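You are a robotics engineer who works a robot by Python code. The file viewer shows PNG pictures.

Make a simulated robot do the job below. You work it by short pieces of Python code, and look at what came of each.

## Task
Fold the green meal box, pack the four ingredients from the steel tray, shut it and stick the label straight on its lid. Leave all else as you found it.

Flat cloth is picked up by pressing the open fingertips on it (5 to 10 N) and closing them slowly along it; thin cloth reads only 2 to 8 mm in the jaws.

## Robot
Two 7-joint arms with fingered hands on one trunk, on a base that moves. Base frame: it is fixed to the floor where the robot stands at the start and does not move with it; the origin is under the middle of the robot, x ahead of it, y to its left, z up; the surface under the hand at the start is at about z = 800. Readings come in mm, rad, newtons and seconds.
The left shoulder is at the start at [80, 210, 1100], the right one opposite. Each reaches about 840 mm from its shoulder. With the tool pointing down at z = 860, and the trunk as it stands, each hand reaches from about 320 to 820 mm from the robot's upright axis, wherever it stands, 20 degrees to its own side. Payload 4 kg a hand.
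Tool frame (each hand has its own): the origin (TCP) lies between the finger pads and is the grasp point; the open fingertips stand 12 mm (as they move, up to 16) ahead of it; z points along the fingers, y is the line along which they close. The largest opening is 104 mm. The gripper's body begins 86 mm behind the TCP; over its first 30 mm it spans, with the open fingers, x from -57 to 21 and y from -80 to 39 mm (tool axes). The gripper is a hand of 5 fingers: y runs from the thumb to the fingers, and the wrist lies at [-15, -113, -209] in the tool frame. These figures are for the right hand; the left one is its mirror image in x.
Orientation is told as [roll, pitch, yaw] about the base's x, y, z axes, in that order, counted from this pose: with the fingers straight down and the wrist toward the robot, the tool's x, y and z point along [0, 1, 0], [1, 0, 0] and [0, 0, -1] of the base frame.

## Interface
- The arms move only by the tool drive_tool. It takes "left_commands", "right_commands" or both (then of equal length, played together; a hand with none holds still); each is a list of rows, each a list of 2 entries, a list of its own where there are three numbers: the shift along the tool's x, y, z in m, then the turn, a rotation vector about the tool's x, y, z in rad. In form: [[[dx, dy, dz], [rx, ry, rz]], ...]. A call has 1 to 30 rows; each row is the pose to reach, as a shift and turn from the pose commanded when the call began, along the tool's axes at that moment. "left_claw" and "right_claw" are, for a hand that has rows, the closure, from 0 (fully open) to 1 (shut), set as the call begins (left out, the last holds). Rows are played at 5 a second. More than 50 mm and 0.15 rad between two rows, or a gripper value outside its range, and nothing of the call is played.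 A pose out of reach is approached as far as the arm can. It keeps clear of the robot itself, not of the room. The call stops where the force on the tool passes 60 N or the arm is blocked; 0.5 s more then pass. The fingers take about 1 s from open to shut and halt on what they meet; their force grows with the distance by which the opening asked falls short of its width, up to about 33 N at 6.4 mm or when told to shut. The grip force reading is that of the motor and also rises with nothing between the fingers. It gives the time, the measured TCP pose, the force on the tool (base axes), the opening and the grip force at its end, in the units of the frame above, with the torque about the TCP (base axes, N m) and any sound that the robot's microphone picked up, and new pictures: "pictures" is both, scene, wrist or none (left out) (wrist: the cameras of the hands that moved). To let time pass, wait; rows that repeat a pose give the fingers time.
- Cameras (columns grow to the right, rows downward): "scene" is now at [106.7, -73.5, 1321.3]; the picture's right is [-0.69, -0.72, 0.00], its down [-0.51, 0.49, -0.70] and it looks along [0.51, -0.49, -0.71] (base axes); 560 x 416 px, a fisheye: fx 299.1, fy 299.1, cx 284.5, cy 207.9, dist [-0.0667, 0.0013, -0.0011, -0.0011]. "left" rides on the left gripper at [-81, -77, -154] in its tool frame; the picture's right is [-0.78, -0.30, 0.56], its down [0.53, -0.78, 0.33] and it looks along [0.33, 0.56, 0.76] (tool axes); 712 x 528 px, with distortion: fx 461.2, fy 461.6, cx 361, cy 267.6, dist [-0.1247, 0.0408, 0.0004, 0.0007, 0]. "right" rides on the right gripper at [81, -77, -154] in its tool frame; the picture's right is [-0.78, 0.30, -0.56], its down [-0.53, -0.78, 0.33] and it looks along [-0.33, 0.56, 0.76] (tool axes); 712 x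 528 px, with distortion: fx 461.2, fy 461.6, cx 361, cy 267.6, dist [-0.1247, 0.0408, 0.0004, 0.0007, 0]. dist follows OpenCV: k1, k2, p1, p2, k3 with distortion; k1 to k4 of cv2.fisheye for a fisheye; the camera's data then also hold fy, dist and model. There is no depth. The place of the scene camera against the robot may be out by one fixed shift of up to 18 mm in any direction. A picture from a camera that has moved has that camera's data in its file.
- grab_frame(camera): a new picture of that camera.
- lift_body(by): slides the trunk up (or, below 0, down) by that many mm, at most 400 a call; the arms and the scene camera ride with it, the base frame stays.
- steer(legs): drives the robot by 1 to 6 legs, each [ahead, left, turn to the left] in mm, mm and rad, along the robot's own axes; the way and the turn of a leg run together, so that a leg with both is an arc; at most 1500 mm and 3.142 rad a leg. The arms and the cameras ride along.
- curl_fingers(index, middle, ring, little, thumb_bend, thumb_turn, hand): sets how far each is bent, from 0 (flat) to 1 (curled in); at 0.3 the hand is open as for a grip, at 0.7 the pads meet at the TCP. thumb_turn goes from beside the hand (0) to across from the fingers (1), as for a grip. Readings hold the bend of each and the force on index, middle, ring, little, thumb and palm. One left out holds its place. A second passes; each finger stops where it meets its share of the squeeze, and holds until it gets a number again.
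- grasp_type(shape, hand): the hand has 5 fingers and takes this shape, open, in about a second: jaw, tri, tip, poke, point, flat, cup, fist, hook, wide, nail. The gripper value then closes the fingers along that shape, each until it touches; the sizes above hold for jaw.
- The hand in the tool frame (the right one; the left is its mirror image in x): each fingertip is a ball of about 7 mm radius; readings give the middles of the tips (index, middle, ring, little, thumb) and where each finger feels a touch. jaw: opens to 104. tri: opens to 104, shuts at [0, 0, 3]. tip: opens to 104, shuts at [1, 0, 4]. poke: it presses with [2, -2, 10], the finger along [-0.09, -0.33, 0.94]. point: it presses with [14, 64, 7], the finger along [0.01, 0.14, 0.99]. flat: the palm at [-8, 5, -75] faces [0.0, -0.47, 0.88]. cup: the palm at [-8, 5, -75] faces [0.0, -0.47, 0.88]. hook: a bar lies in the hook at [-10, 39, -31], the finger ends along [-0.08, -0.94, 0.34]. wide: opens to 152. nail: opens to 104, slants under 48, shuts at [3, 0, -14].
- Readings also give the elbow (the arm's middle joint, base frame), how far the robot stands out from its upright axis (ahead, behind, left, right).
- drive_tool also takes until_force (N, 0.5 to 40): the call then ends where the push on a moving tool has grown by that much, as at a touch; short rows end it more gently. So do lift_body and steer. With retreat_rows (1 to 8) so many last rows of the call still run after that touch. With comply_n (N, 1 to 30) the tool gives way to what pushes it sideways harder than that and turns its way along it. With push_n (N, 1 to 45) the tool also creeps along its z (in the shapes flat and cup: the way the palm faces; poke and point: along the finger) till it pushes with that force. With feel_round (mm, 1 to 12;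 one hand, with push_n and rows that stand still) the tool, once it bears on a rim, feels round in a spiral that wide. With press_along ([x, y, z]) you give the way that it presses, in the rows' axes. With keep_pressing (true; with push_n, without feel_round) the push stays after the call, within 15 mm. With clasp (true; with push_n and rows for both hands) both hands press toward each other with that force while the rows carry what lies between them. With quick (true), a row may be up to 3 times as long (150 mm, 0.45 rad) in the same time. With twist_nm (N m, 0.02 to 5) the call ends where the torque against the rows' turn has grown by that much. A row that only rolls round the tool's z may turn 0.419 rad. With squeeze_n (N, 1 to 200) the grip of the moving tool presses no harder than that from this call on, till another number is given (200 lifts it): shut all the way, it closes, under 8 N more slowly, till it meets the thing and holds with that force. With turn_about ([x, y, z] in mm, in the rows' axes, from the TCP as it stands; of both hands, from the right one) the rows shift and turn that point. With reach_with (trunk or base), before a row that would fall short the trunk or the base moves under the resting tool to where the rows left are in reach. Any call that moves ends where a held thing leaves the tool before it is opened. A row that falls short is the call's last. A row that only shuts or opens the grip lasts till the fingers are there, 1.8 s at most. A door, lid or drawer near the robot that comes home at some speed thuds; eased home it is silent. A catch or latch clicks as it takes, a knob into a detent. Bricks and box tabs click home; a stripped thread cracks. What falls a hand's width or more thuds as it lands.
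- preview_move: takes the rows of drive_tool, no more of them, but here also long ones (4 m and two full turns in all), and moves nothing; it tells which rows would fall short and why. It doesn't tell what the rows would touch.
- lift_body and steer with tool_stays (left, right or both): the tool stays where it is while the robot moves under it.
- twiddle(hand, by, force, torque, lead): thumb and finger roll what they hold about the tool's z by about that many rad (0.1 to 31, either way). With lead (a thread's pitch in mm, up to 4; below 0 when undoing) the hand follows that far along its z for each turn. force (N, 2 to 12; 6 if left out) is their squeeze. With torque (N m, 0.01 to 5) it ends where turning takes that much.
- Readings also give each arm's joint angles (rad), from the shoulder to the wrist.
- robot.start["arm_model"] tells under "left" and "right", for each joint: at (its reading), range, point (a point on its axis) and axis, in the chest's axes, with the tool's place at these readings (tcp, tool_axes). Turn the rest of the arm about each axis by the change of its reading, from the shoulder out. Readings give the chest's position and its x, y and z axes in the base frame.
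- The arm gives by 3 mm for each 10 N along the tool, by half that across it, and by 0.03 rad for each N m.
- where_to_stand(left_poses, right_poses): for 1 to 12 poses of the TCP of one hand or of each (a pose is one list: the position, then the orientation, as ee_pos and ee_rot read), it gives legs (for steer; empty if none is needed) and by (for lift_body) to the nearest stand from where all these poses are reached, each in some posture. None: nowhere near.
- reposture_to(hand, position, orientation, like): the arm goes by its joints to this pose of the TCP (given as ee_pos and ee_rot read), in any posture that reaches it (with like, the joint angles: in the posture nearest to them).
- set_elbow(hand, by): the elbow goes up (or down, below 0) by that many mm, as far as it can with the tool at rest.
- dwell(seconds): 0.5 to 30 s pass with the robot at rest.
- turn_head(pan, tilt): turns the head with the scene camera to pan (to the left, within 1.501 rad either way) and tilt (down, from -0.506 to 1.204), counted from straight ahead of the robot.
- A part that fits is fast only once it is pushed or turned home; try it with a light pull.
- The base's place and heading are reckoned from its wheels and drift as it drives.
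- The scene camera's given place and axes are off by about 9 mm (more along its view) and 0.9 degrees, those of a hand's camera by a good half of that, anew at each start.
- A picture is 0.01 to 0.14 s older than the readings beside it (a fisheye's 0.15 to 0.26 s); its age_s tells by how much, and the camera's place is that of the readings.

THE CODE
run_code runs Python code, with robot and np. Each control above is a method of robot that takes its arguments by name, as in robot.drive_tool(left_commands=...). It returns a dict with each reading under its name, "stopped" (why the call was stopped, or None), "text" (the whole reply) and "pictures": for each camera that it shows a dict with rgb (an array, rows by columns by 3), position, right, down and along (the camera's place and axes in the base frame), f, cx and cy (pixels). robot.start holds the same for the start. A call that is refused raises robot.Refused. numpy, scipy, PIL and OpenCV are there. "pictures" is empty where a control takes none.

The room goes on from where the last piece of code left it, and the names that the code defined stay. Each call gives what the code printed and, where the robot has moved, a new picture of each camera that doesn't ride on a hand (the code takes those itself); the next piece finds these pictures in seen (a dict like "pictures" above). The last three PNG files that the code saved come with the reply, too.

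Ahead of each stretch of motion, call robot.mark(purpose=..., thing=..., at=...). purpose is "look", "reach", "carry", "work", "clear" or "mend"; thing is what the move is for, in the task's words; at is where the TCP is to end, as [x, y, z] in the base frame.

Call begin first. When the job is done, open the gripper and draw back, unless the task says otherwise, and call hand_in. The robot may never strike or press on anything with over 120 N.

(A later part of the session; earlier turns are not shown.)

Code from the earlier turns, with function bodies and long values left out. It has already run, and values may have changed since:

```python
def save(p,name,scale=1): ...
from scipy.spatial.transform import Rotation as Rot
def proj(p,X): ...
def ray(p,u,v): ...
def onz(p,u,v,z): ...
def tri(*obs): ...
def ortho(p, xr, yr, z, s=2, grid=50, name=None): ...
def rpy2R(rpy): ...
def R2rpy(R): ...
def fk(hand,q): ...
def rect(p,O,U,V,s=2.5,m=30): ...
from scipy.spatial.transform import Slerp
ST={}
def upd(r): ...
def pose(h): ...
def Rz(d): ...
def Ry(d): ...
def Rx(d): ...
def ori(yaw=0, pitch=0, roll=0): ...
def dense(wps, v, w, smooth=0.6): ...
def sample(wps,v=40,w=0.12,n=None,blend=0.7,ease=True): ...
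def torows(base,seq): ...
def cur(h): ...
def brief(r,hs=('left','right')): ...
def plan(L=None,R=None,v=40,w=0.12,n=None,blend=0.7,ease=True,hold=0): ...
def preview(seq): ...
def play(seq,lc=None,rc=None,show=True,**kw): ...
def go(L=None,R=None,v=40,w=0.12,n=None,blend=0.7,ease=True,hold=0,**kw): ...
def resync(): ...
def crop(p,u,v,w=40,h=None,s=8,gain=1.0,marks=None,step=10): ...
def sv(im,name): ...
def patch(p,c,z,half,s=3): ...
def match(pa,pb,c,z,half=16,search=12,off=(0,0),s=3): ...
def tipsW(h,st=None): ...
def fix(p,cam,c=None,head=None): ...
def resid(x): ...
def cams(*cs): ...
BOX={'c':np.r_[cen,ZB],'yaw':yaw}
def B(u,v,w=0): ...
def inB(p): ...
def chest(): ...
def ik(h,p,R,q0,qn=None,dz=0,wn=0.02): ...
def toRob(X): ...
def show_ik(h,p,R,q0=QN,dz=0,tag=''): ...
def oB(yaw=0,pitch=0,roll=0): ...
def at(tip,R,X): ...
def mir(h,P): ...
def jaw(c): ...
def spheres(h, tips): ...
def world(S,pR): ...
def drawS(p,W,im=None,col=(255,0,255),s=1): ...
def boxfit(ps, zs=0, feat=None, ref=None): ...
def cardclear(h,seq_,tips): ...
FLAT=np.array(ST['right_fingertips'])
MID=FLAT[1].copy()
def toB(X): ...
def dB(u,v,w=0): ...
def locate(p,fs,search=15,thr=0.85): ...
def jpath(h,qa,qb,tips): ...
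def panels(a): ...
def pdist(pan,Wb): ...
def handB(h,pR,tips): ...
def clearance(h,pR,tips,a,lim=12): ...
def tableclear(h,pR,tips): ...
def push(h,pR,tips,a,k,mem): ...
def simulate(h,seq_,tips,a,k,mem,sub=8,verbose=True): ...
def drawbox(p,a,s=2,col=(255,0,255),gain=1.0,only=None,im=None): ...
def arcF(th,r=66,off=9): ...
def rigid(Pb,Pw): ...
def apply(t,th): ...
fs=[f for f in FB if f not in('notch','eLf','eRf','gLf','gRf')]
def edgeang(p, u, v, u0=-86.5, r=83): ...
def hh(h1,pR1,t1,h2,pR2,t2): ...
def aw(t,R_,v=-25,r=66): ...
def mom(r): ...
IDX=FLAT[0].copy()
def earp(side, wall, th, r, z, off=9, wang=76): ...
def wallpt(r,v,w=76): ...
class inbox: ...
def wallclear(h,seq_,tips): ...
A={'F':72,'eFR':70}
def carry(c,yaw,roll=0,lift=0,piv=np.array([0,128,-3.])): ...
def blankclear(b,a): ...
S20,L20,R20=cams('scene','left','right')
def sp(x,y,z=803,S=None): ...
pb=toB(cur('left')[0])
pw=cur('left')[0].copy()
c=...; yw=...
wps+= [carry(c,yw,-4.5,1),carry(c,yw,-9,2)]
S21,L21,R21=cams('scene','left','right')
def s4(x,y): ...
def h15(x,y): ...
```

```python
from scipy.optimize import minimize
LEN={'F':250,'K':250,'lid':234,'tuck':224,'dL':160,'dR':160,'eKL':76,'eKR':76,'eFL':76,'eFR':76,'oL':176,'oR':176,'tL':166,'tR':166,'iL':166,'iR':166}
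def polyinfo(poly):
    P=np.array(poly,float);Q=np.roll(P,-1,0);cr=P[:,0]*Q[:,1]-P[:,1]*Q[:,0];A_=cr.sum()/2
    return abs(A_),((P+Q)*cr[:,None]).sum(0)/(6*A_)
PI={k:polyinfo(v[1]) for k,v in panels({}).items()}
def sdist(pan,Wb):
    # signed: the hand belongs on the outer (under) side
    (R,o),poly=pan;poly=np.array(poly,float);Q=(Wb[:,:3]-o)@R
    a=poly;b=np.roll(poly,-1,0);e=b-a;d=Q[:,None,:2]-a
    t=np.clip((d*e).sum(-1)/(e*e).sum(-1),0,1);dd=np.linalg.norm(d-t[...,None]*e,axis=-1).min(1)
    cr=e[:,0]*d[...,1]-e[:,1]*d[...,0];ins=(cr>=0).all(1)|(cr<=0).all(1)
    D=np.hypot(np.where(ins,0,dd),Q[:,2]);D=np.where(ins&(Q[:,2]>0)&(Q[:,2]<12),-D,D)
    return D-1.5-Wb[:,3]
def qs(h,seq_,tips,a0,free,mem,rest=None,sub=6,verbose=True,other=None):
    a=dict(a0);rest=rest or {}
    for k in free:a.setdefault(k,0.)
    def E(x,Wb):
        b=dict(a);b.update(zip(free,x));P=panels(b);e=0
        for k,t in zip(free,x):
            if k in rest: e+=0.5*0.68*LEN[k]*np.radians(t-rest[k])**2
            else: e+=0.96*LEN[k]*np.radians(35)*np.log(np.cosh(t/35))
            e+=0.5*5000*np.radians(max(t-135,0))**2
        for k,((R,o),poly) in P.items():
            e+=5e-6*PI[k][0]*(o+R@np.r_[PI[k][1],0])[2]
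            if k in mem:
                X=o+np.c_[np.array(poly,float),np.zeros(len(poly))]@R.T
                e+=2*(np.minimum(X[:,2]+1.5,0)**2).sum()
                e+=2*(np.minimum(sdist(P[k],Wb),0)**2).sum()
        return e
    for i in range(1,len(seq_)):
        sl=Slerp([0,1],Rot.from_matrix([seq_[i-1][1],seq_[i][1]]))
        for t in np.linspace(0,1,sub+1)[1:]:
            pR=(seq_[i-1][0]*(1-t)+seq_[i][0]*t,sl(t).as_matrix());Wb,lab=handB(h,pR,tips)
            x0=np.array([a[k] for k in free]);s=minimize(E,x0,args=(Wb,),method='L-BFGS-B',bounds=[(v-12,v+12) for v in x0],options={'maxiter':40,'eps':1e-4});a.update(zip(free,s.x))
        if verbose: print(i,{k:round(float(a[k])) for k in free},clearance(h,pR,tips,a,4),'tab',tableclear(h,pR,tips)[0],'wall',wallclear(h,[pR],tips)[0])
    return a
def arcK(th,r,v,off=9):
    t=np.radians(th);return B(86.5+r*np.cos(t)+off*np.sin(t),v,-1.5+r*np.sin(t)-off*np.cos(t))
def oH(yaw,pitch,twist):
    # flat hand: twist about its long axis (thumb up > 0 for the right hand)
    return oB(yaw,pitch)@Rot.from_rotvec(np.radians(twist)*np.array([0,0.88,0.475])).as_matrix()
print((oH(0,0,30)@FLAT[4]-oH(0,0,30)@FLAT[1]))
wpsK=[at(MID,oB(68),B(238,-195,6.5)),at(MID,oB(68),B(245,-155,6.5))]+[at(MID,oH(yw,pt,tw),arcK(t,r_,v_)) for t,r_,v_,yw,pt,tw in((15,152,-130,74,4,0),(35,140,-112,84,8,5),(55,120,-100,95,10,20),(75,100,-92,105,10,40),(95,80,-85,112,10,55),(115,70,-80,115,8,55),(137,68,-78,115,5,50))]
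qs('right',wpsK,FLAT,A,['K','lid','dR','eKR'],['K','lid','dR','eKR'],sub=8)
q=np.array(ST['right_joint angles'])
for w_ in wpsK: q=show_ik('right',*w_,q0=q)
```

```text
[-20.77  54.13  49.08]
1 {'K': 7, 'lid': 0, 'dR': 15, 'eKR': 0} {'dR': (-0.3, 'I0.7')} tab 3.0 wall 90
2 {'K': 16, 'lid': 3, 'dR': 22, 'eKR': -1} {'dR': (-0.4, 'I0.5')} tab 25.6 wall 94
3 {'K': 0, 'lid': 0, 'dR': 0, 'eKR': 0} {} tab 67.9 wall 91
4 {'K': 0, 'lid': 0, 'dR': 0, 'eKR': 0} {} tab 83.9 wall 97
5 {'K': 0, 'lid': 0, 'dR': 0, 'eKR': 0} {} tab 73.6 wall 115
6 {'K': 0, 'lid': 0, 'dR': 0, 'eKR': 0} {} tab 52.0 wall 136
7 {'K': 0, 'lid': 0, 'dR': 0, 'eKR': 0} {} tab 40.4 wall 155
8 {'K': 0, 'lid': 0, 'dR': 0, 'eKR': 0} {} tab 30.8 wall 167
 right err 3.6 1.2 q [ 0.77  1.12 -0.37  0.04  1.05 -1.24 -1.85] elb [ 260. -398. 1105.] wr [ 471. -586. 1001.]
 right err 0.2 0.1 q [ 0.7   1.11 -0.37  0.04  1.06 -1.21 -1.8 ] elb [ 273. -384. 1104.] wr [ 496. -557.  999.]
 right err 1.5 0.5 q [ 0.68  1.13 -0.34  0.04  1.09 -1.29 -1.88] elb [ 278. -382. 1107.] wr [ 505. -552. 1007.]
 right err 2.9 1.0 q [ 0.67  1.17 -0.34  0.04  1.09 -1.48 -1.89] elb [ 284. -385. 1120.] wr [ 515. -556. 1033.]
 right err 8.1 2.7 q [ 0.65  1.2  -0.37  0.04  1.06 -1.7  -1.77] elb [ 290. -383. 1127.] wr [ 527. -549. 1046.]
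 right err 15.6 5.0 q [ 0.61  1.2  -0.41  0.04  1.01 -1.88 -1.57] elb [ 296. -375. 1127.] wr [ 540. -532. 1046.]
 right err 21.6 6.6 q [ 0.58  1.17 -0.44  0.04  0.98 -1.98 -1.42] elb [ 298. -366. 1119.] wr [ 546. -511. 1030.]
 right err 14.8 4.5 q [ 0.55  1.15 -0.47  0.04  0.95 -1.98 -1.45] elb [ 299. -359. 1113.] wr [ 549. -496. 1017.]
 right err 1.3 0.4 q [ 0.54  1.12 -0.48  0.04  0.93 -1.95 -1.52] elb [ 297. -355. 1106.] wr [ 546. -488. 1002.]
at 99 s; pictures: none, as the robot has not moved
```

```python
import time
def sdist(pan,Wb):
    (R,o),poly=pan;poly=np.array(poly,float);Q=(Wb[:,:3]-o)@R
    a=poly;b=np.roll(poly,-1,0);e=b-a;d=Q[:,None,:2]-a
    t=np.clip((d*e).sum(-1)/(e*e).sum(-1),0,1);dd=np.linalg.norm(d-t[...,None]*e,axis=-1).min(1)
    cr=e[:,0]*d[...,1]-e[:,1]*d[...,0];ins=(cr>=0).all(1)|(cr<=0).all(1)
    return np.hypot(np.where(ins,0,dd),Q[:,2])-1.5-Wb[:,3]
def qs(h,seq_,tips,a0,free,mem,rest=None,step=2.5,verbose=True):
    a=dict(a0);rest=rest or {}
    for k in free:a.setdefault(k,0.)
    def E(x,Wb):
        b=dict(a);b.update(zip(free,x));P=panels(b);e=0
        for k,t in zip(free,x):
            if k in rest: e+=0.5*0.68*LEN[k]*np.radians(t-rest[k])**2
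            else: e+=0.96*LEN[k]*np.radians(35)*np.log(np.cosh(t/35))
            e+=0.5*5000*np.radians(max(t-135,0))**2
        for k in mem:
            (R,o),poly=P[k]
            e+=5e-6*PI[k][0]*(o+R@np.r_[PI[k][1],0])[2]
            X=o+np.c_[np.array(poly,float),np.zeros(len(poly))]@R.T
            e+=2*(np.minimum(X[:,2]+1.5,0)**2).sum()
            if len(Wb): e+=2*(np.minimum(sdist(P[k],Wb),0)**2).sum()
        return e
    for i in range(1,len(seq_)):
        sl=Slerp([0,1],Rot.from_matrix([seq_[i-1][1],seq_[i][1]]))
        W0=handB(h,seq_[i-1],tips)[0];W1=handB(h,seq_[i],tips)[0];sub=int(np.linalg.norm(W0[:75,:3]-W1[:75,:3],axis=1).max()/step)+1
        for t in np.linspace(0,1,sub+1)[1:]:
            pR=(seq_[i-1][0]*(1-t)+seq_[i][0]*t,sl(t).as_matrix());Wb,lab=handB(h,pR,tips)
            P=panels(a);near=np.min([sdist(P[k],Wb) for k in mem],0)<10
            x0=np.array([a[k] for k in free]);s=minimize(E,x0,args=(Wb[near],),method='L-BFGS-B',bounds=[(v-(1.8 if k=='K' else 3.5),v+3.5) for k,v in zip(free,x0)],options={'maxiter':12,'eps':1e-4});a.update(zip(free,s.x))
        if verbose: print(i,{k:round(float(a[k])) for k in free},clearance(h,pR,tips,a,4),'tab',tableclear(h,pR,tips)[0],'wall',wallclear(h,[pR],tips)[0])
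    return a
def ik2(h,pR,q0,shift=(0,0,0),tag=''):
    q,e,a_,pts=ik(h,pR[0]-np.array(shift,float),pR[1],q0);print(tag,h,'err %.1f %.1f'%(e,a_),'q',q,'elb',toRob(pts[3]).round(0),'wr',toRob(pts[5]).round(0));return q
wpsK=[at(MID,oB(68),B(238,-195,6.5)),at(MID,oB(68),B(245,-155,6.5))]+[at(MID,oH(yw,pt,tw),arcK(t,r_,v_)) for t,r_,v_,yw,pt,tw in((15,152,-130,74,3,0),(35,142,-112,82,4,8),(55,130,-100,90,4,25),(75,120,-92,95,2,42),(95,112,-88,97,0,52),(115,108,-85,95,0,50),(139,104,-82,92,0,40))]
t0=time.time()
qs('right',wpsK,FLAT,A,['K','lid','dR','eKR'],['K','lid','dR','eKR','tuck','dL','eKL']);print(time.time()-t0)
for sh in((0,0,0),(70,0,0),(70,0,-50)):
    q=np.array(ST['right_joint angles'])
    for w_ in wpsK[::2]: q=ik2('right',w_,q,sh,str(sh))
```

```text
1 {'K': 0, 'lid': 0, 'dR': 0, 'eKR': 0} {'dR': (-0.5, 'M1.0')} tab 3.0 wall 90
2 {'K': 0, 'lid': 0, 'dR': 0, 'eKR': 0} {} tab 25.6 wall 97
3 {'K': 0, 'lid': 0, 'dR': 0, 'eKR': 0} {} tab 69.1 wall 103
4 {'K': 0, 'lid': 0, 'dR': 0, 'eKR': 0} {} tab 91.8 wall 110
5 {'K': 0, 'lid': 0, 'dR': 0, 'eKR': 0} {} tab 97.8 wall 125
6 {'K': 0, 'lid': 0, 'dR': 0, 'eKR': 0} {} tab 93.3 wall 137
7 {'K': 0, 'lid': 0, 'dR': 0, 'eKR': 0} {} tab 83.5 wall 143
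8 {'K': 0, 'lid': 0, 'dR': 0, 'eKR': 0} {} tab 61.9 wall 153
27.175702571868896
(0, 0, 0) right err 3.6 1.2 q [ 0.77  1.12 -0.37  0.04  1.05 -1.24 -1.85] elb [ 260. -398. 1105.] wr [ 471. -586. 1001.]
(0, 0, 0) right err 0.7 0.2 q [ 0.67  1.13 -0.35  0.04  1.08 -1.29 -1.86] elb [ 279. -382. 1109.] wr [ 508. -551. 1011.]
(0, 0, 0) right err 0.0 0.0 q [ 0.66  1.18 -0.4   0.16  1.04 -1.73 -1.52] elb [ 286. -384. 1122.] wr [ 535. -544. 1069.]
(0, 0, 0) right err 0.1 0.0 q [ 0.84  1.   -0.75  0.65  1.34 -2.   -0.9 ] elb [ 231. -402. 1079.] wr [ 511. -512. 1079.]
(0, 0, 0) right err 0.0 0.0 q [ 1.12  0.65 -0.81  1.18  1.2  -1.96 -0.92] elb [ 139. -371. 1006.] wr [ 418. -474. 1050.]
(70, 0, 0) right err 0.0 0.0 q [ 0.99  0.84 -0.44  0.57  0.99 -1.43 -1.72] elb [ 186. -394. 1040.] wr [ 406. -594.  999.]
(70, 0, 0) right err 0.0 0.0 q [ 0.92  0.81 -0.45  0.67  1.03 -1.48 -1.68] elb [ 195. -379. 1033.] wr [ 439. -554. 1010.]
(70, 0, 0) right err 0.0 0.0 q [ 0.89  0.88 -0.48  0.75  1.07 -1.91 -1.35] elb [ 210. -389. 1050.] wr [ 465. -546. 1069.]
(70, 0, 0) right err 0.0 0.0 q [ 1.16  0.9  -1.04  1.02  1.52 -2.   -0.78] elb [ 154. -428. 1059.] wr [ 441. -513. 1079.]
(70, 0, 0) right err 0.0 0.0 q [ 1.52  0.62 -1.18  1.42  1.32 -1.95 -0.89] elb [  67. -380. 1005.] wr [ 349. -475. 1050.]
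(70, 0, -50) right err 0.0 0.0 q [ 1.03  0.84 -0.45  0.75  0.98 -1.55 -1.6 ] elb [ 179. -397. 1040.] wr [ 406. -594. 1049.]
(70, 0, -50) right err 0.0 0.0 q [ 0.95  0.82 -0.45  0.82  1.03 -1.58 -1.56] elb [ 191. -384. 1036.] wr [ 439. -554. 1060.]
(70, 0, -50) right err 0.0 0.0 q [ 0.91  0.92 -0.47  0.86  1.12 -2.   -1.23] elb [ 211. -397. 1058.] wr [ 465. -546. 1119.]
(70, 0, -50) right err 0.0 0.0 q [ 1.21  1.02 -1.13  1.11  1.7  -2.   -0.67] elb [ 150. -452. 1089.] wr [ 441. -513. 1129.]
(70, 0, -50) right err 0.0 0.0 q [ 1.56  0.78 -1.27  1.52  1.53 -1.92 -0.75] elb [  61. -417. 1035.] wr [ 349. -475. 1100.]
at 99 s; pictures: none, as the robot has not moved
```

```python
wpsK=[at(MID,oB(62),B(232,-208,6.5)),at(MID,oB(64),B(247,-158,6.5))]+[at(MID,oH(yw,pt,tw),arcK(t,r_,v_)) for t,r_,v_,yw,pt,tw in((15,154,-130,69,3,0),(35,144,-110,77,5,8),(55,132,-98,85,6,22),(75,122,-90,90,6,36),(95,112,-86,92,6,44),(115,108,-84,90,4,42),(139,104,-82,86,2,34))]
qs('right',wpsK[1:],FLAT,{**A,'dR':33},['K','lid','dR','eKR'],['K','lid','dR','eKR','tuck','dL','eKL'],step=3)
preview({'right':[at(MID,oB(62),B(226,-228,45))]+wpsK})
```

```text
1 {'K': 17, 'lid': 4, 'dR': 23, 'eKR': -1} {'dR': (-0.3, 'I0.5')} tab 26.2 wall 105
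2 {'K': 40, 'lid': 12, 'dR': 21, 'eKR': 0} {'lid': (0.0, 'I0.9'), 'dR': (-0.1, 'I0.2')} tab 70.2 wall 106
3 {'K': 69, 'lid': -6, 'dR': 12, 'eKR': 0} {'lid': (-0.2, 'I0.8'), 'dR': (-6.2, 'palm')} tab 93.9 wall 108
4 {'K': 101, 'lid': -19, 'dR': -4, 'eKR': 0} {'dR': (-6.3, 'T1.0')} tab 100.2 wall 115
5 {'K': 92, 'lid': 24, 'dR': 3, 'eKR': 0} {'lid': (-0.0, 'I1.0'), 'dR': (-0.3, 'T1.0')} tab 92.4 wall 122
6 {'K': 112, 'lid': 17, 'dR': 0, 'eKR': 0} {'lid': (-0.4, 'I1.0')} tab 84.4 wall 134
7 {'K': 136, 'lid': 14, 'dR': 0, 'eKR': 0} {'K': (2.7, 'R1.0'), 'lid': (-0.6, 'M1.0')} tab 63.1 wall 149
every row is in reach
right fingertips at the last pose, as now bent (base frame): [[379.0, -695.0, 891.0], [397.0, -698.0, 877.0], [405.0, -719.0, 866.0], [413.0, -753.0, 869.0], [344.0, -715.0, 927.0]]
at 99 s; pictures: scene
```

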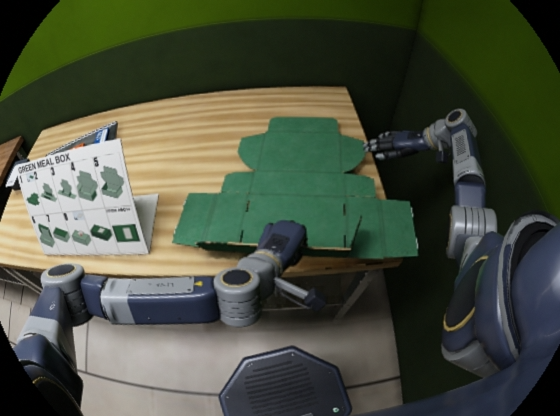

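```python
wpsK=[at(MID,oB(62),B(232,-208,6.5)),at(MID,oB(64),B(247,-158,6.5))]+[at(IDX,oH(yw,pt,tw),arcK(t,r_,v_)) for t,r_,v_,yw,pt,tw in((12,136,-148,70,3,0),(30,132,-130,77,6,0),(50,126,-120,84,8,0),(72,120,-113,89,8,0),(95,114,-109,92,8,8),(116,110,-106,92,6,18),(140,108,-104,88,2,28))]
qs('right',wpsK[1:],FLAT,{**A,'dR':33},['K','lid','dR','eKR'],['K','lid','dR','eKR','tuck','dL','eKL'],step=3)
preview({'right':[at(MID,oB(62),B(226,-228,45))]+wpsK})
for yw,pt,X in((-20,25,(-15,-20)),(-40,25,(-15,-10)),(-40,15,(-25,-10)),(-30,20,(-22,-10))):
    hp=(B(*X,11),oB(yw,pt));print(yw,pt,clearance('left',hp,jaw(.88),{**A,'K':138,'lid':0},15));show_ik('left',*hp)
```

```text
1 {'K': 10, 'lid': 2, 'dR': 16, 'eKR': 0} {'dR': (-0.3, 'I0.6')} tab 10.5 wall 86
2 {'K': 25, 'lid': 8, 'dR': 22, 'eKR': -1} {'dR': (-0.2, 'I0.4')} tab 49.8 wall 90
3 {'K': 45, 'lid': 13, 'dR': 13, 'eKR': 0} {'lid': (0.0, 'I1.0'), 'dR': (-0.1, 'I1.0')} tab 82.7 wall 94
4 {'K': 68, 'lid': 13, 'dR': 2, 'eKR': 0} {'lid': (-0.1, 'I1.0'), 'dR': (-0.2, 'I0.9')} tab 103.3 wall 104
5 {'K': 93, 'lid': 6, 'dR': -8, 'eKR': 0} {'lid': (0.1, 'I1.0'), 'dR': (-1.3, 'T0.6')} tab 103.4 wall 112
6 {'K': 123, 'lid': -13, 'dR': -20, 'eKR': 0} {'dR': (-3.2, 'I0.2')} tab 85.4 wall 121
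7 {'K': 138, 'lid': 9, 'dR': 0, 'eKR': 0} {'K': (-0.5, 'M1.0'), 'lid': (-0.5, 'M1.0'), 'dR': (3.2, 'I0.9')} tab 52.7 wall 132
right hand would fall short: row 4 (row 4: joint 4 at its end (1 is at the shoulder); short by 3.0 mm and 0.035 rad; another posture of the arm reaches the last pose; with reach_with the robot looks for a place from which the rows are in reach)
right fingertips at the last pose, as now bent (base frame): [[386.0, -718.0, 877.0], [406.0, -720.0, 864.0], [416.0, -741.0, 855.0], [426.0, -773.0, 861.0], [350.0, -740.0, 911.0]]
-20 25 {'base': (-5.1, 'T1.0'), 'F': (-3.5, 'wrist'), 'K': (-2.8, 'R0.5'), 'lid': (-7.1, 'L0.4'), 'tuck': (14.2, 'wrist')}
 left err 0.1 0.0 q [-0.05  0.29 -1.04  1.33 -0.42 -0.53  0.77] elb [156. 222. 963.] wr [301. -41. 956.]
-40 25 {'base': (-5.1, 'T1.0'), 'F': (2.5, 'wrist'), 'K': (-8.2, 'L0.6'), 'lid': (-14.9, 'palm'), 'tuck': (-8.7, 'wrist'), 'dL': (-4.9, 'wrist')}
 left err 0.0 0.0 q [ 0.23  0.41 -1.24  1.29  0.65 -0.37 -0.29] elb [187. 253. 976.] wr [358.   7. 956.]
-40 15 {'base': (-3.0, 'T1.0'), 'F': (12.0, 'T0.4'), 'K': (-4.4, 'L0.6'), 'lid': (-24.5, 'wrist'), 'tuck': (-37.0, 'wrist'), 'dL': (-11.8, 'wrist')}
 left err 0.0 0.0 q [ 0.14  0.49 -1.22  1.33  0.5  -0.61 -0.05] elb [211. 246. 985.] wr [363. -13. 987.]
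-30 20 {'base': (-4.1, 'T1.0'), 'F': (6.2, 'T0.3'), 'K': (-0.7, 'R0.4'), 'lid': (-9.2, 'palm'), 'tuck': (-8.9, 'wrist')}
 left err 0.0 0.0 q [ 0.09  0.34 -1.1   1.36  0.12 -0.54  0.21] elb [168. 235. 967.] wr [332. -17. 972.]
at 99 s; pictures: scene
```

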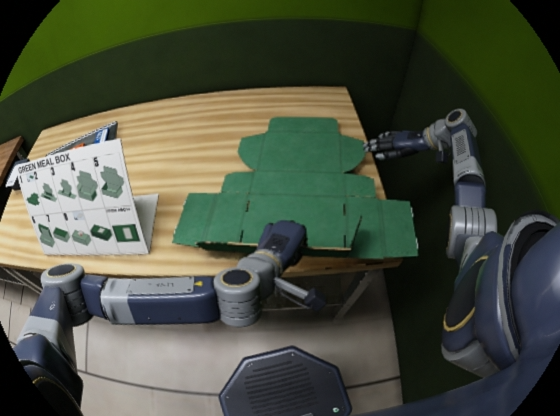

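```python
robot.mark(purpose="reach", thing="lid of the green meal box", at=wpsK[1][0].tolist())
ins=[at(MID,oB(62),B(226,-228,50)),at(MID,oB(61),B(225,-222,14)),at(MID,oB(61),B(231,-205,7)),at(MID,oB(63),B(247,-160,7))]
seq=plan(R=ins,v=22,blend=0.4,hold=1);print(wallclear('right',seq['right'],FLAT),[tableclear('right',s,FLAT)[0] for s in seq['right']]);preview(seq)
r=play(seq);print(toB(tipsW('right')))
S22,L22,R22=cams('scene','left','right');save(L22,'a.png',1.5);save(R22,'b.png',1.5)
```

```text
[59, 42, 33, 38, 51, 68, 85, 94, 94] [61.4, 52.2, 38.6, 18.1, 5.8, 3.5, 3.5, 3.5, 3.5]
every row is in reach
right fingertips at the last pose, as now bent (base frame): [[565.0, -846.0, 815.0], [587.0, -855.0, 811.0], [593.0, -879.0, 811.0], [594.0, -909.0, 827.0], [516.0, -851.0, 838.0]]
t 101.7 stopped None
  right p [ 499.2 -918.2  791.4] rpy° [ 0.   0.  41.7] F [0.0, -0.3, -0.7] T [-0.01, -0.01, -0.03] open 95.9 ff [0.0, 0.6, 0.0, 0.1, 0.0, 0.1] elb [181.6, -829.7, 1061.2]
  | left_touch: [[-8.0, 2.4, 4.8], [9.8, -2.8, 3.0], [24.8, -7.6, -2.6], -, [0.5, -3.1, 2.4]]
  | right_touch: [-, [-10.8, 90.3, -48.4], -, -, -]
  | right joints allow a turn about the tool's z of: [2.793, -0.175]
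[[ 222.87 -160.63   12.  ]
 [ 246.41 -163.46    7.8 ]
 [ 260.87 -181.63    8.5 ]
 [ 271.67 -209.73   24.  ]
 [ 178.42 -183.46   35.1 ]]
at 102 s; pictures: scene, a.png, b.png
```

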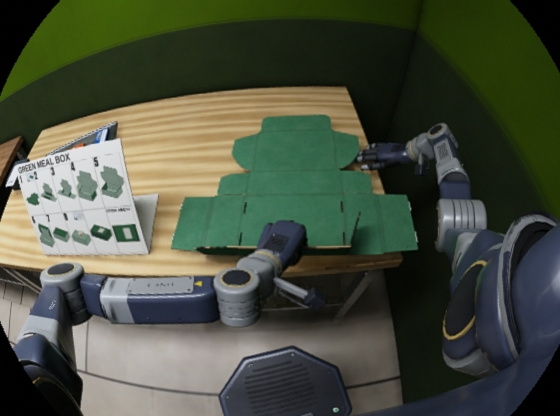

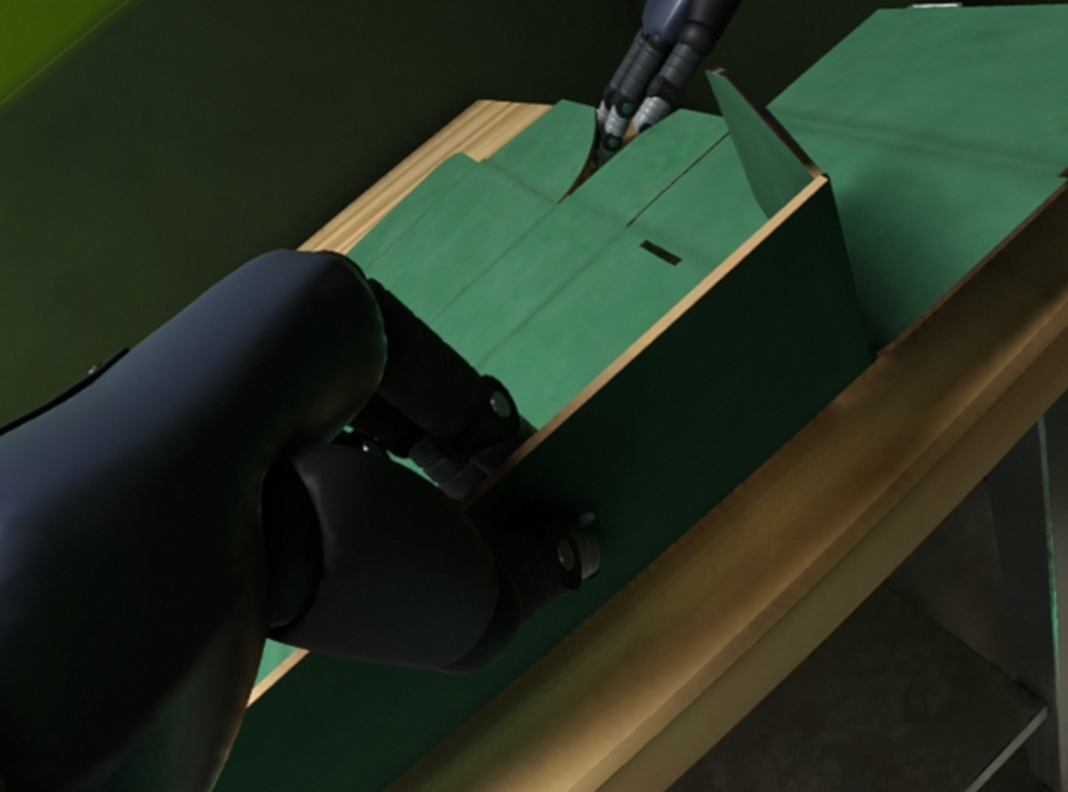

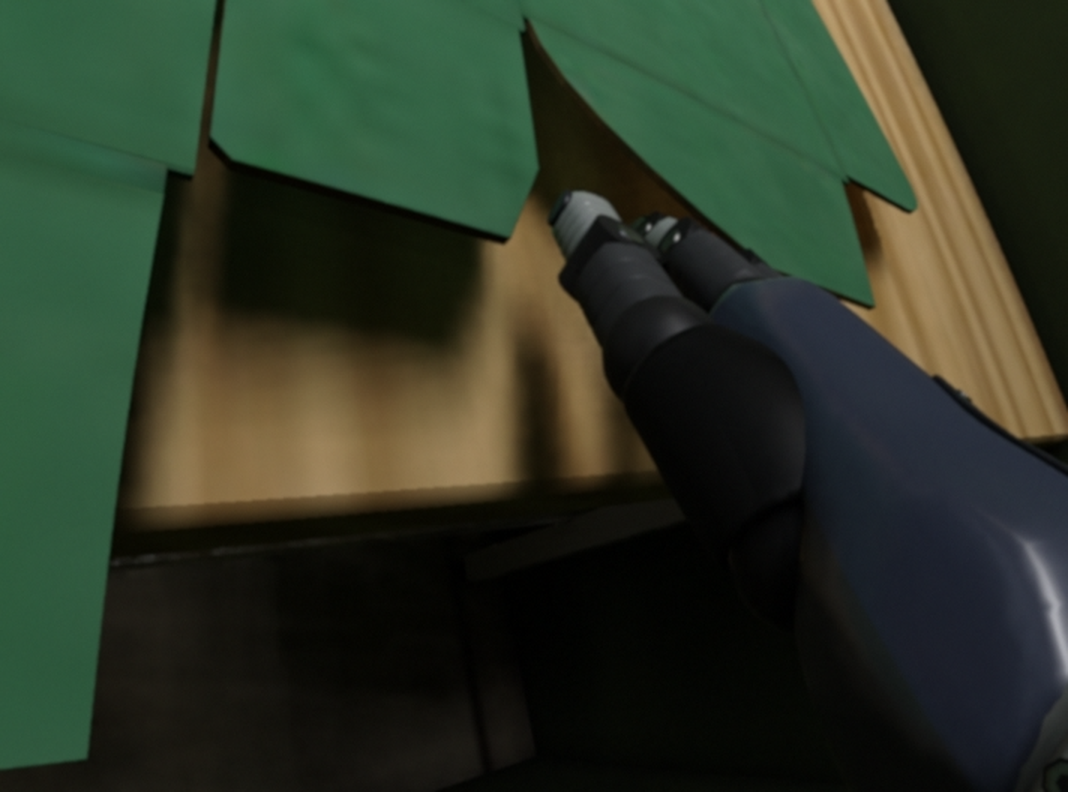

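```python
robot.mark(purpose="carry", thing="green meal box blank, set down", at=carry(BOX['c'],BOX['yaw'],-1)[0].tolist())
r=go(L=[carry(BOX['c'],BOX['yaw'],-0.5,0)],v=12,w=0.06,show=False)
robot.mark(purpose="reach", thing="base of the green meal box", at=B(-22,-10,15).tolist())
p,R=cur('left')
r=go(L=[(p,R)],n=1,lc=0.8,show=False)
r=go(L=[(p-R[:,2]*60,R),(B(-65,-10,122),oB(-20,20))],v=35)
S23,L23,R23=cams('scene','left','right')
for p in(S23,L23): o=locate(p,fs,search=25,thr=0.88)
sv(drawbox(L23,A,1.5,gain=1.4),'a.png');sv(drawbox(R23,A,1.5),'b.png');sv(drawbox(S23,A,4)[400:1400,600:1800],'c.png')
```

```text
t 106.0 stopped None
  left p [ 349.3 -602.3  925.7] rpy° [  0.2 -20.3 -40.7] F [-0.5, -0.5, 0.0] T [-0.02, 0.01, -0.02] open 31.4 ff [0.0, 0.1, 0.1, 0.1, 0.0, 0.0] elb [288.4, -182.1, 1092.6]
  | left joints allow a turn about the tool's z of: [4.014, -1.571]
6 shift [-2.36  9.81] turn 5.34 res 2.3
2 shift [-6.06 12.35] turn 6.02 res 0.3
at 106 s; pictures: scene, a.png, b.png, c.png
```

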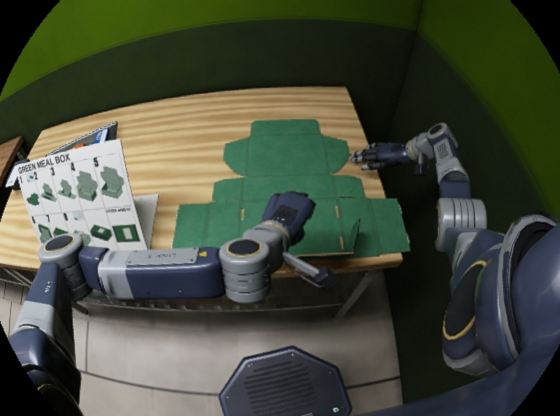

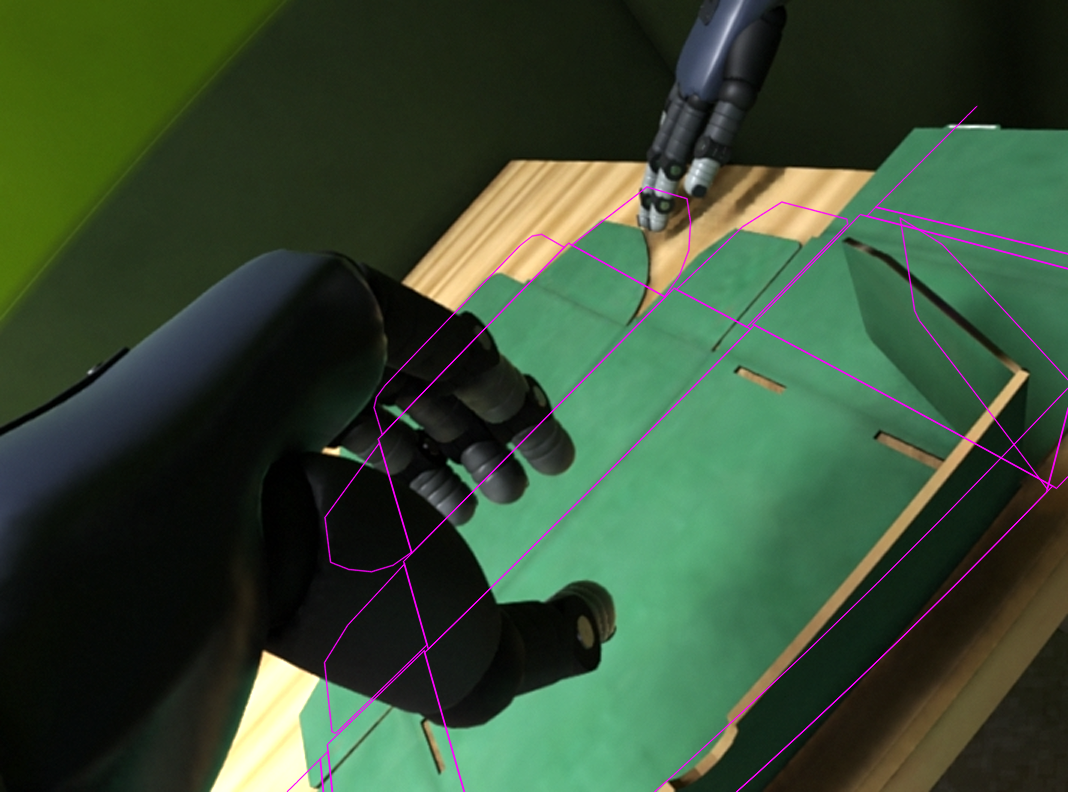

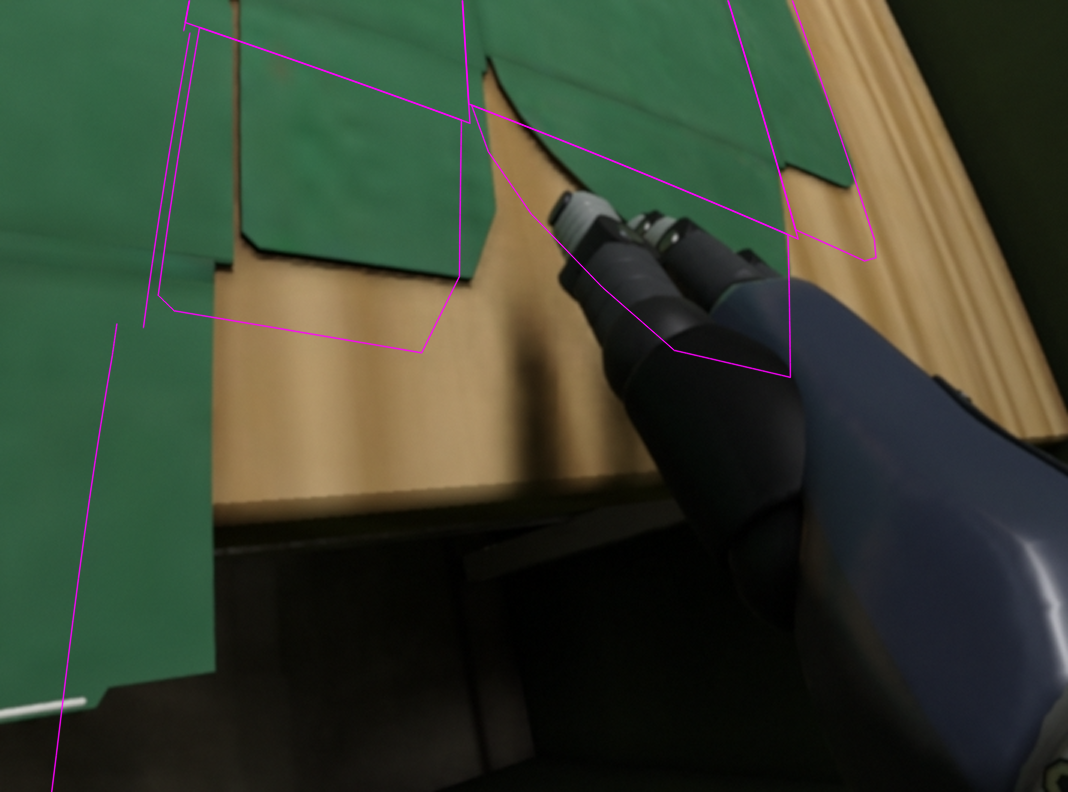

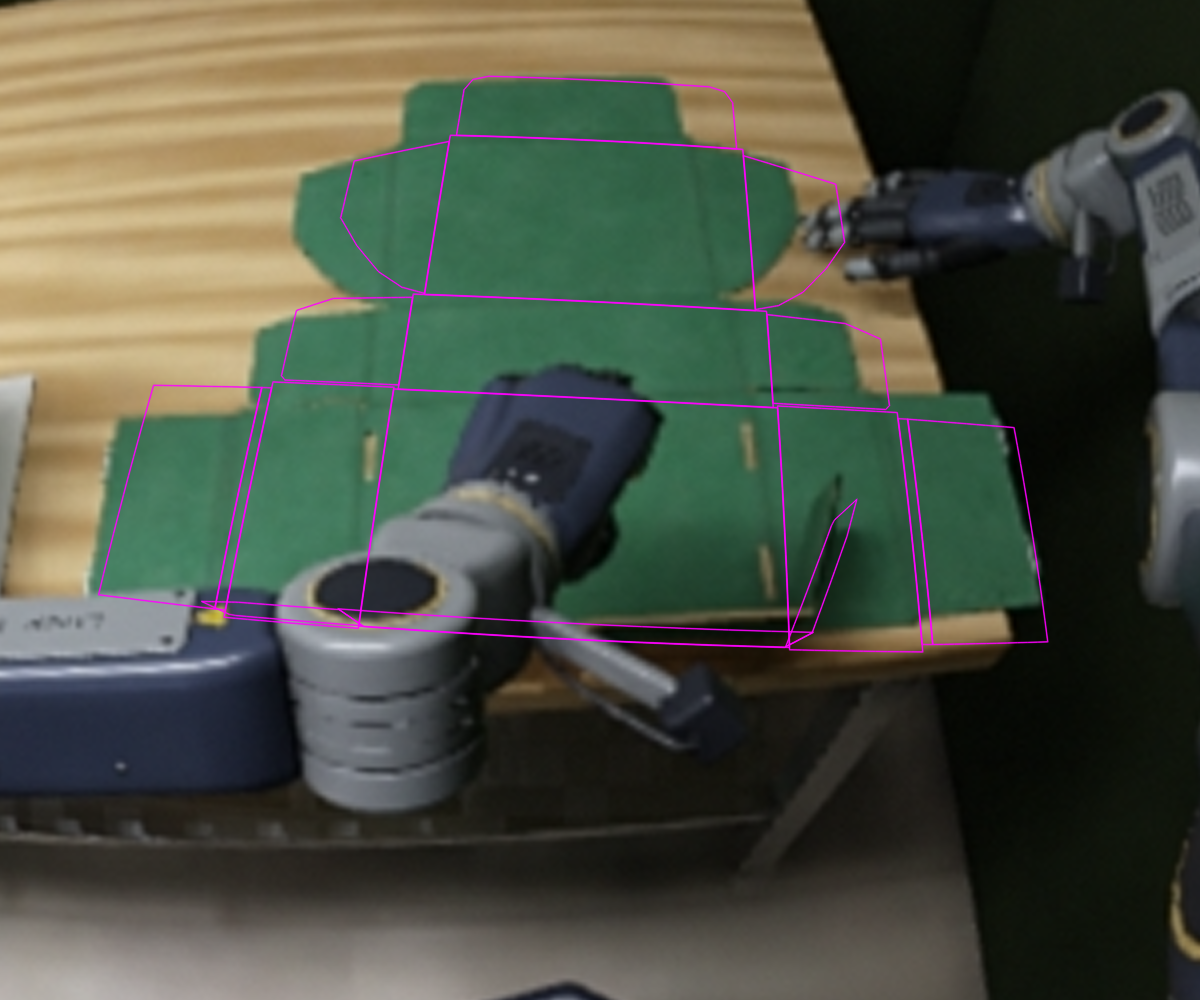

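```python
apply((-3.5,10.5),5.5)
for p in(S23,L23,R23): o=locate(p,fs,search=10,thr=0.88)
print(edgeang(L23,880/1.5,550/1.5))
print('table right edge',[onz(R23,*h15(u,v),799.5) for u,v in((220,524),(450,494),(640,474),(1050,441))],[onz(L23,*h15(u,v),799.5) for u,v in((512,161),(870,171))])
def over(X): return round(float(-((X[0]-430)*0.233+(X[1]+888)*0.9725)),1)
BOXN={'c':np.array([415,-612,803.]),'yaw':-42.}
with inbox(BOXN):
    print([over(B(*x_)) for x_ in((306,-190),(243,-190),(400,-112))])
    for X in((295,-175,-19),(270,-225,-19)):
        pR=at(MID,oB(66),B(*X));print(tableclear('right',pR,FLAT),wallclear('right',[pR],FLAT),clearance('right',pR,FLAT,A,15));show_ik('right',*pR,q0=np.array(ST['right_joint angles']))
```

```text
14 shift [2.09 0.59] turn -0.14 res 2.3
8 shift [-1.35  2.27] turn -0.05 res 2.1
5 shift [-1.46 -4.19] turn -0.00 res 2.2
[np.float64(73.42143054559713), np.float64(-135.47332061108273)]
table right edge [array([ 422.37, -888.82,  799.5 ]), array([ 474.19, -899.01,  799.5 ]), array([ 536.03, -913.08,  799.5 ]), array([  894.67, -1004.54,   799.5 ])] [array([  948.47, -1008.73,   799.5 ]), array([ 429.53, -883.37,  799.5 ])]
[48.2, 18.1, 24.5]
(11.2, 'I1.0') [40] {'dR': (-3.5, 'I0.8')}
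 right err 0.0 0.0 q [ 1.03  0.71 -0.36  0.69  0.89 -1.22 -1.43] elb [ 165. -369. 1014.] wr [ 375. -580.  974.]
(43.2, 'I1.0') [8] {}
 right err 0.0 0.0 q [ 1.16  0.65 -0.34  0.78  0.86 -1.31 -1.51] elb [ 139. -367. 1004.] wr [ 324. -602.  974.]
at 106 s; pictures: none, as the robot has not moved
```

```python
apply((-0.3,0),-0.07);A={'F':73,'eFR':70}
with inbox(BOXN):
    waitR=at(MID,oB(56,-8,5),B(275,-222,45))
    for X in((275,-222,45),(275,-222,-17),(296,-176,-17)):
        pR=at(MID,oB(56,-8,5),B(*X));print(tableclear('right',pR,FLAT),wallclear('right',[pR],FLAT),clearance('right',pR,FLAT,A,15))
Rp=oB(-6,16);pin=wallpt(50,-5,73)
robot.mark(purpose="mend", thing="front wall of the green meal box", at=pin.tolist())
pr,Rr=cur('right')
seq=plan(L=[(wallpt(118,-5,73),Rp),(pin,Rp)],R=[(pr+[-8,-8,30],Rr),waitR],v=28,blend=0.4)
print([clearance('left',s,jaw(.7),A,5) for s in seq['left']]);preview(seq)
```

```text
(65.9, 'I1.0') [39] {}
(39.4, 'I1.0') [39] {}
(9.0, 'I1.0') [69] {'dR': (-7.5, 'I0.9')}
[{}, {}, {}, {}, {}, {}, {}, {}]
every row is in reach
left fingertips at the last pose, as now bent (base frame): [[334.0, -597.0, 851.0], [341.0, -582.0, 852.0], [346.0, -565.0, 856.0], [349.0, -552.0, 867.0], [296.0, -576.0, 840.0]]
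right fingertips at the last pose, as now bent (base frame): [[457.0, -943.0, 857.0], [471.0, -963.0, 849.0], [465.0, -986.0, 849.0], [454.0, -1014.0, 866.0], [416.0, -926.0, 887.0]]
at 106 s; pictures: scene
```

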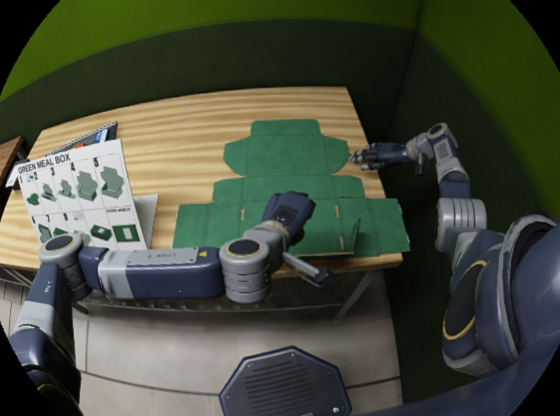

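```python
r=play(seq,lc=0.74,show=False)
r=go(L=[(pin,Rp)],n=1,lc=1.0)
pb=toB(cur('left')[0]);p0=cur('left')[0].copy();y0=BOX['yaw']-6
p1=BOXN['c']+Rz(BOXN['yaw'])@(pb+[2,0,0])+[0,0,2]
robot.mark(purpose="carry", thing="green meal box blank", at=p1.tolist())
r=go(L=[(p0*(1-t)+p1*t,ori(y0*(1-t)+(-57)*t,16)) for t in(.33,.67,1)],v=14,w=0.07,hold=2)
BOX.update(BOXN)
S24,L24,R24=cams('scene','left','right')
for p in(S24,L24,R24): o=locate(p,fs,search=25,thr=0.88)
sv(drawbox(R24,A,1.5),'b.png');sv(drawbox(S24,A,4)[400:1400,600:1800],'c.png')
```

```text
t 110.3 stopped None
  left p [ 314.3 -583.8  849.3] rpy° [  0.  -16.4 -21.5] F [0.0, -0.8, 0.6] T [-0.08, -0.02, -0.09] open 0.0 ff [19.0, 5.2, 4.7, 0.0, 28.4, 0.0] elb [248.9, -220.9, 1036.6]
  | left_mean force: [-0.14, -0.18, 0.21]
  | left_touch: [[-6.3, 0.8, 3.8], [11.1, -0.7, 2.4], [26.3, -2.3, 1.2], -, [0.4, -3.1, 2.2]]
  | right_mean force: [0.0, -0.08, 0.07]
  | left joints allow a turn about the tool's z of: [1.745, -1.396]
t 112.9 stopped None
  left p [ 339.9 -550.1  851.3] rpy° [  0.4 -16.2 -56.6] F [0.1, 0.8, -0.3] T [-0.04, 0.0, 0.1] open 0.0 ff [23.1, 3.7, 0.5, 0.0, 27.4, 0.0] elb [288.1, -125.2, 1128.3]
  | left_mean force: [0.42, 0.2, -0.14]
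  | left_touch: [[-6.9, 3.5, 4.6], [9.0, -3.0, 2.2], [23.7, -10.3, -2.8], -, [-0.5, -2.4, 1.4]]
  | right_mean force: [0.2, -0.18, -0.28]
  | left joints allow a turn about the tool's z of: [5.585, -2.618]
few [] []
few [] []
few [] []
at 113 s; pictures: scene, b.png, c.png
```

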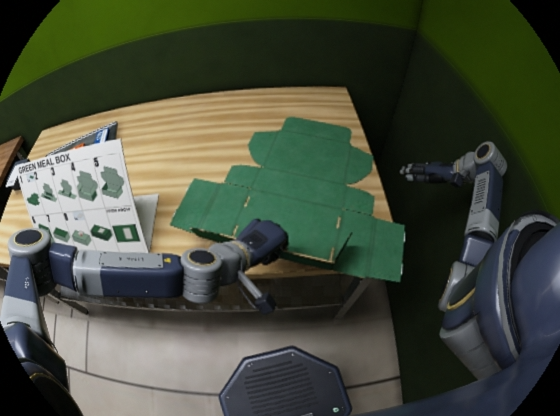

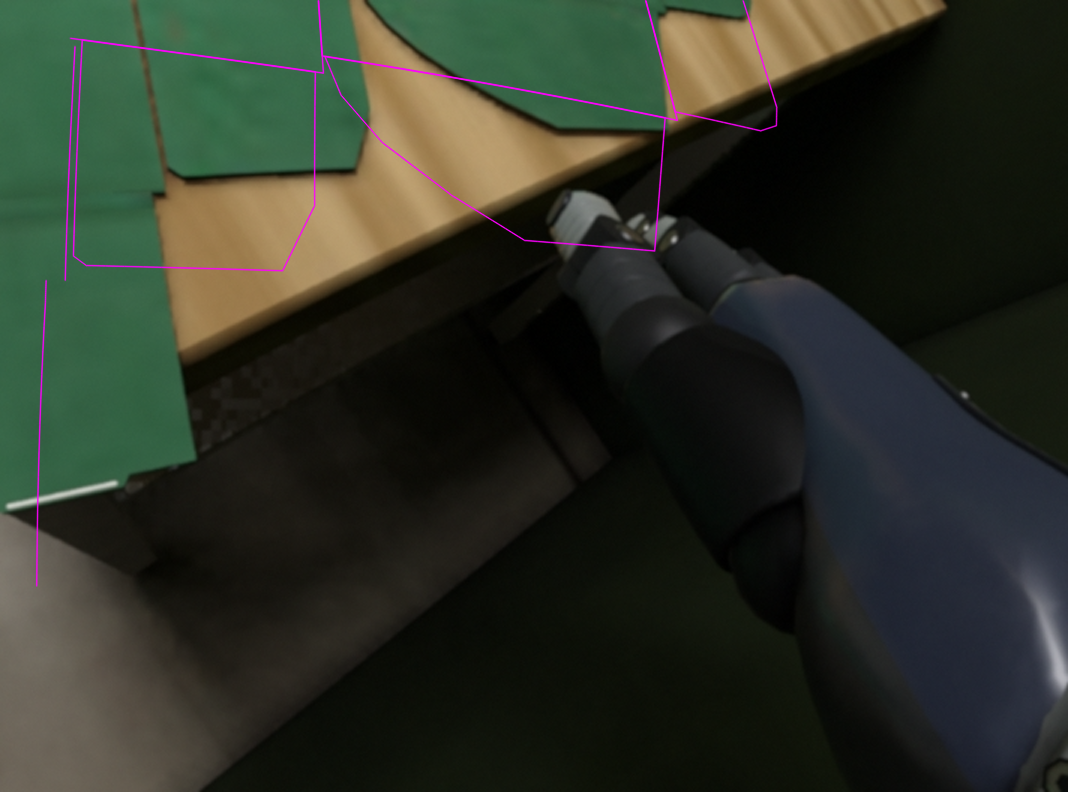

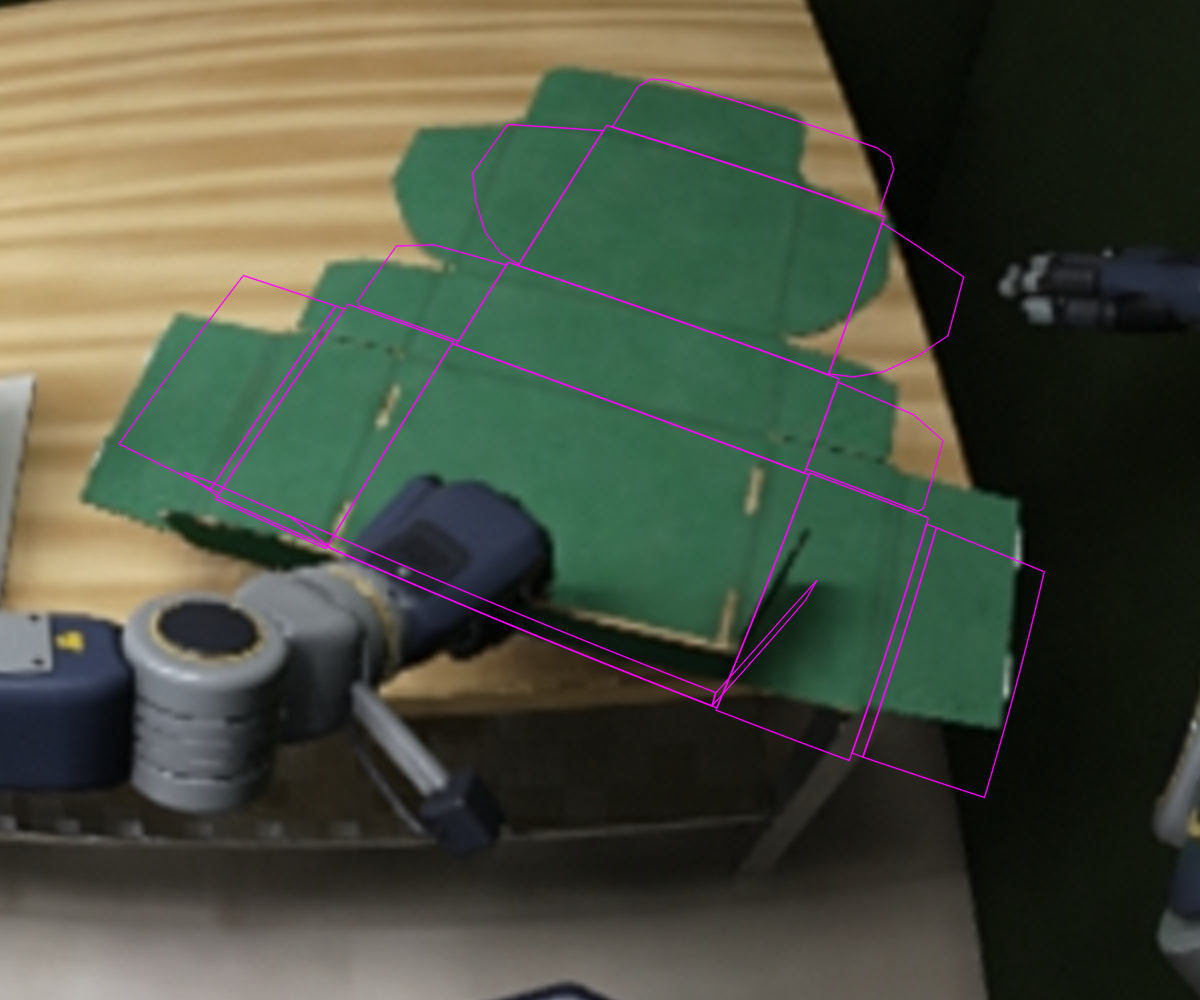

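```python
rigid([(46,121.5),(46,-121.5),(81,298.5),(81,-298.5),(305.5,190),(-81,-298.5)],[sp(388,405,S=S24),sp(753,490,S=S24),sp(178,315,S=S24),sp(1020,500,S=S24),sp(418,128,S=S24),sp(1000,727,S=S24)])
o=locate(S24,fs,search=10,thr=0.88);apply(*o);print(BOX,over(B(306,-190)))
p0=cur('left')[0].copy();pb=toB(p0)
p1=p0+[-2,-16,0]
robot.mark(purpose="carry", thing="green meal box blank", at=p1.tolist())
r=go(L=[(p1,ori(-65,16))],v=8,w=0.05,hold=2)
BOX['yaw']-=7;BOX['c']=np.r_[(p1-Rz(BOX['yaw'])@pb)[:2],803.]
S25,L25,R25=cams('scene','left','right')
for p in(S25,L25,R25): o=locate(p,fs,search=20,thr=0.88)
sv(drawbox(R25,A,1.5),'b.png');sv(drawbox(S25,A,4)[400:1400,600:1800],'c.png')
```

```text
{'c': array([ 422.44, -599.57,  803.  ]), 'yaw': np.float64(-32.763436846708125)} [1.57 2.51 0.71 2.98 4.07 1.9 ]
15 shift [0.04 1.31] turn -0.19 res 2.9
{'c': array([ 423.18, -598.49,  803.  ]), 'yaw': np.float64(-32.9527036103867)} 1.2
t 114.4 stopped None
  left p [ 335.1 -565.2  849.7] rpy° [  0.3 -16.2 -64.8] F [0.6, -0.3, 0.1] T [-0.03, -0.04, 0.11] open 0.0 ff [24.7, 3.3, 3.1, 0.1, 31.2, 0.0] elb [306.4, -136.2, 1150.0]
  | left_mean force: [0.0, -0.25, -0.41]
  | left_touch: [[-7.3, 2.7, 4.2], [8.3, -3.2, 1.1], [23.8, -8.5, -2.2], -, [-1.4, -2.6, 2.1]]
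  | right_mean force: [0.23, -0.15, -0.04]
  | left joints allow a turn about the tool's z of: [5.411, -2.793]
9 shift [-1.98 -6.5 ] turn -3.55 res 3.0
3 shift [-7.52 -7.34] turn -2.95 res 3.0
3 shift [-3.08 -9.46] turn -3.17 res 0.7
at 114 s; pictures: scene, b.png, c.png
```

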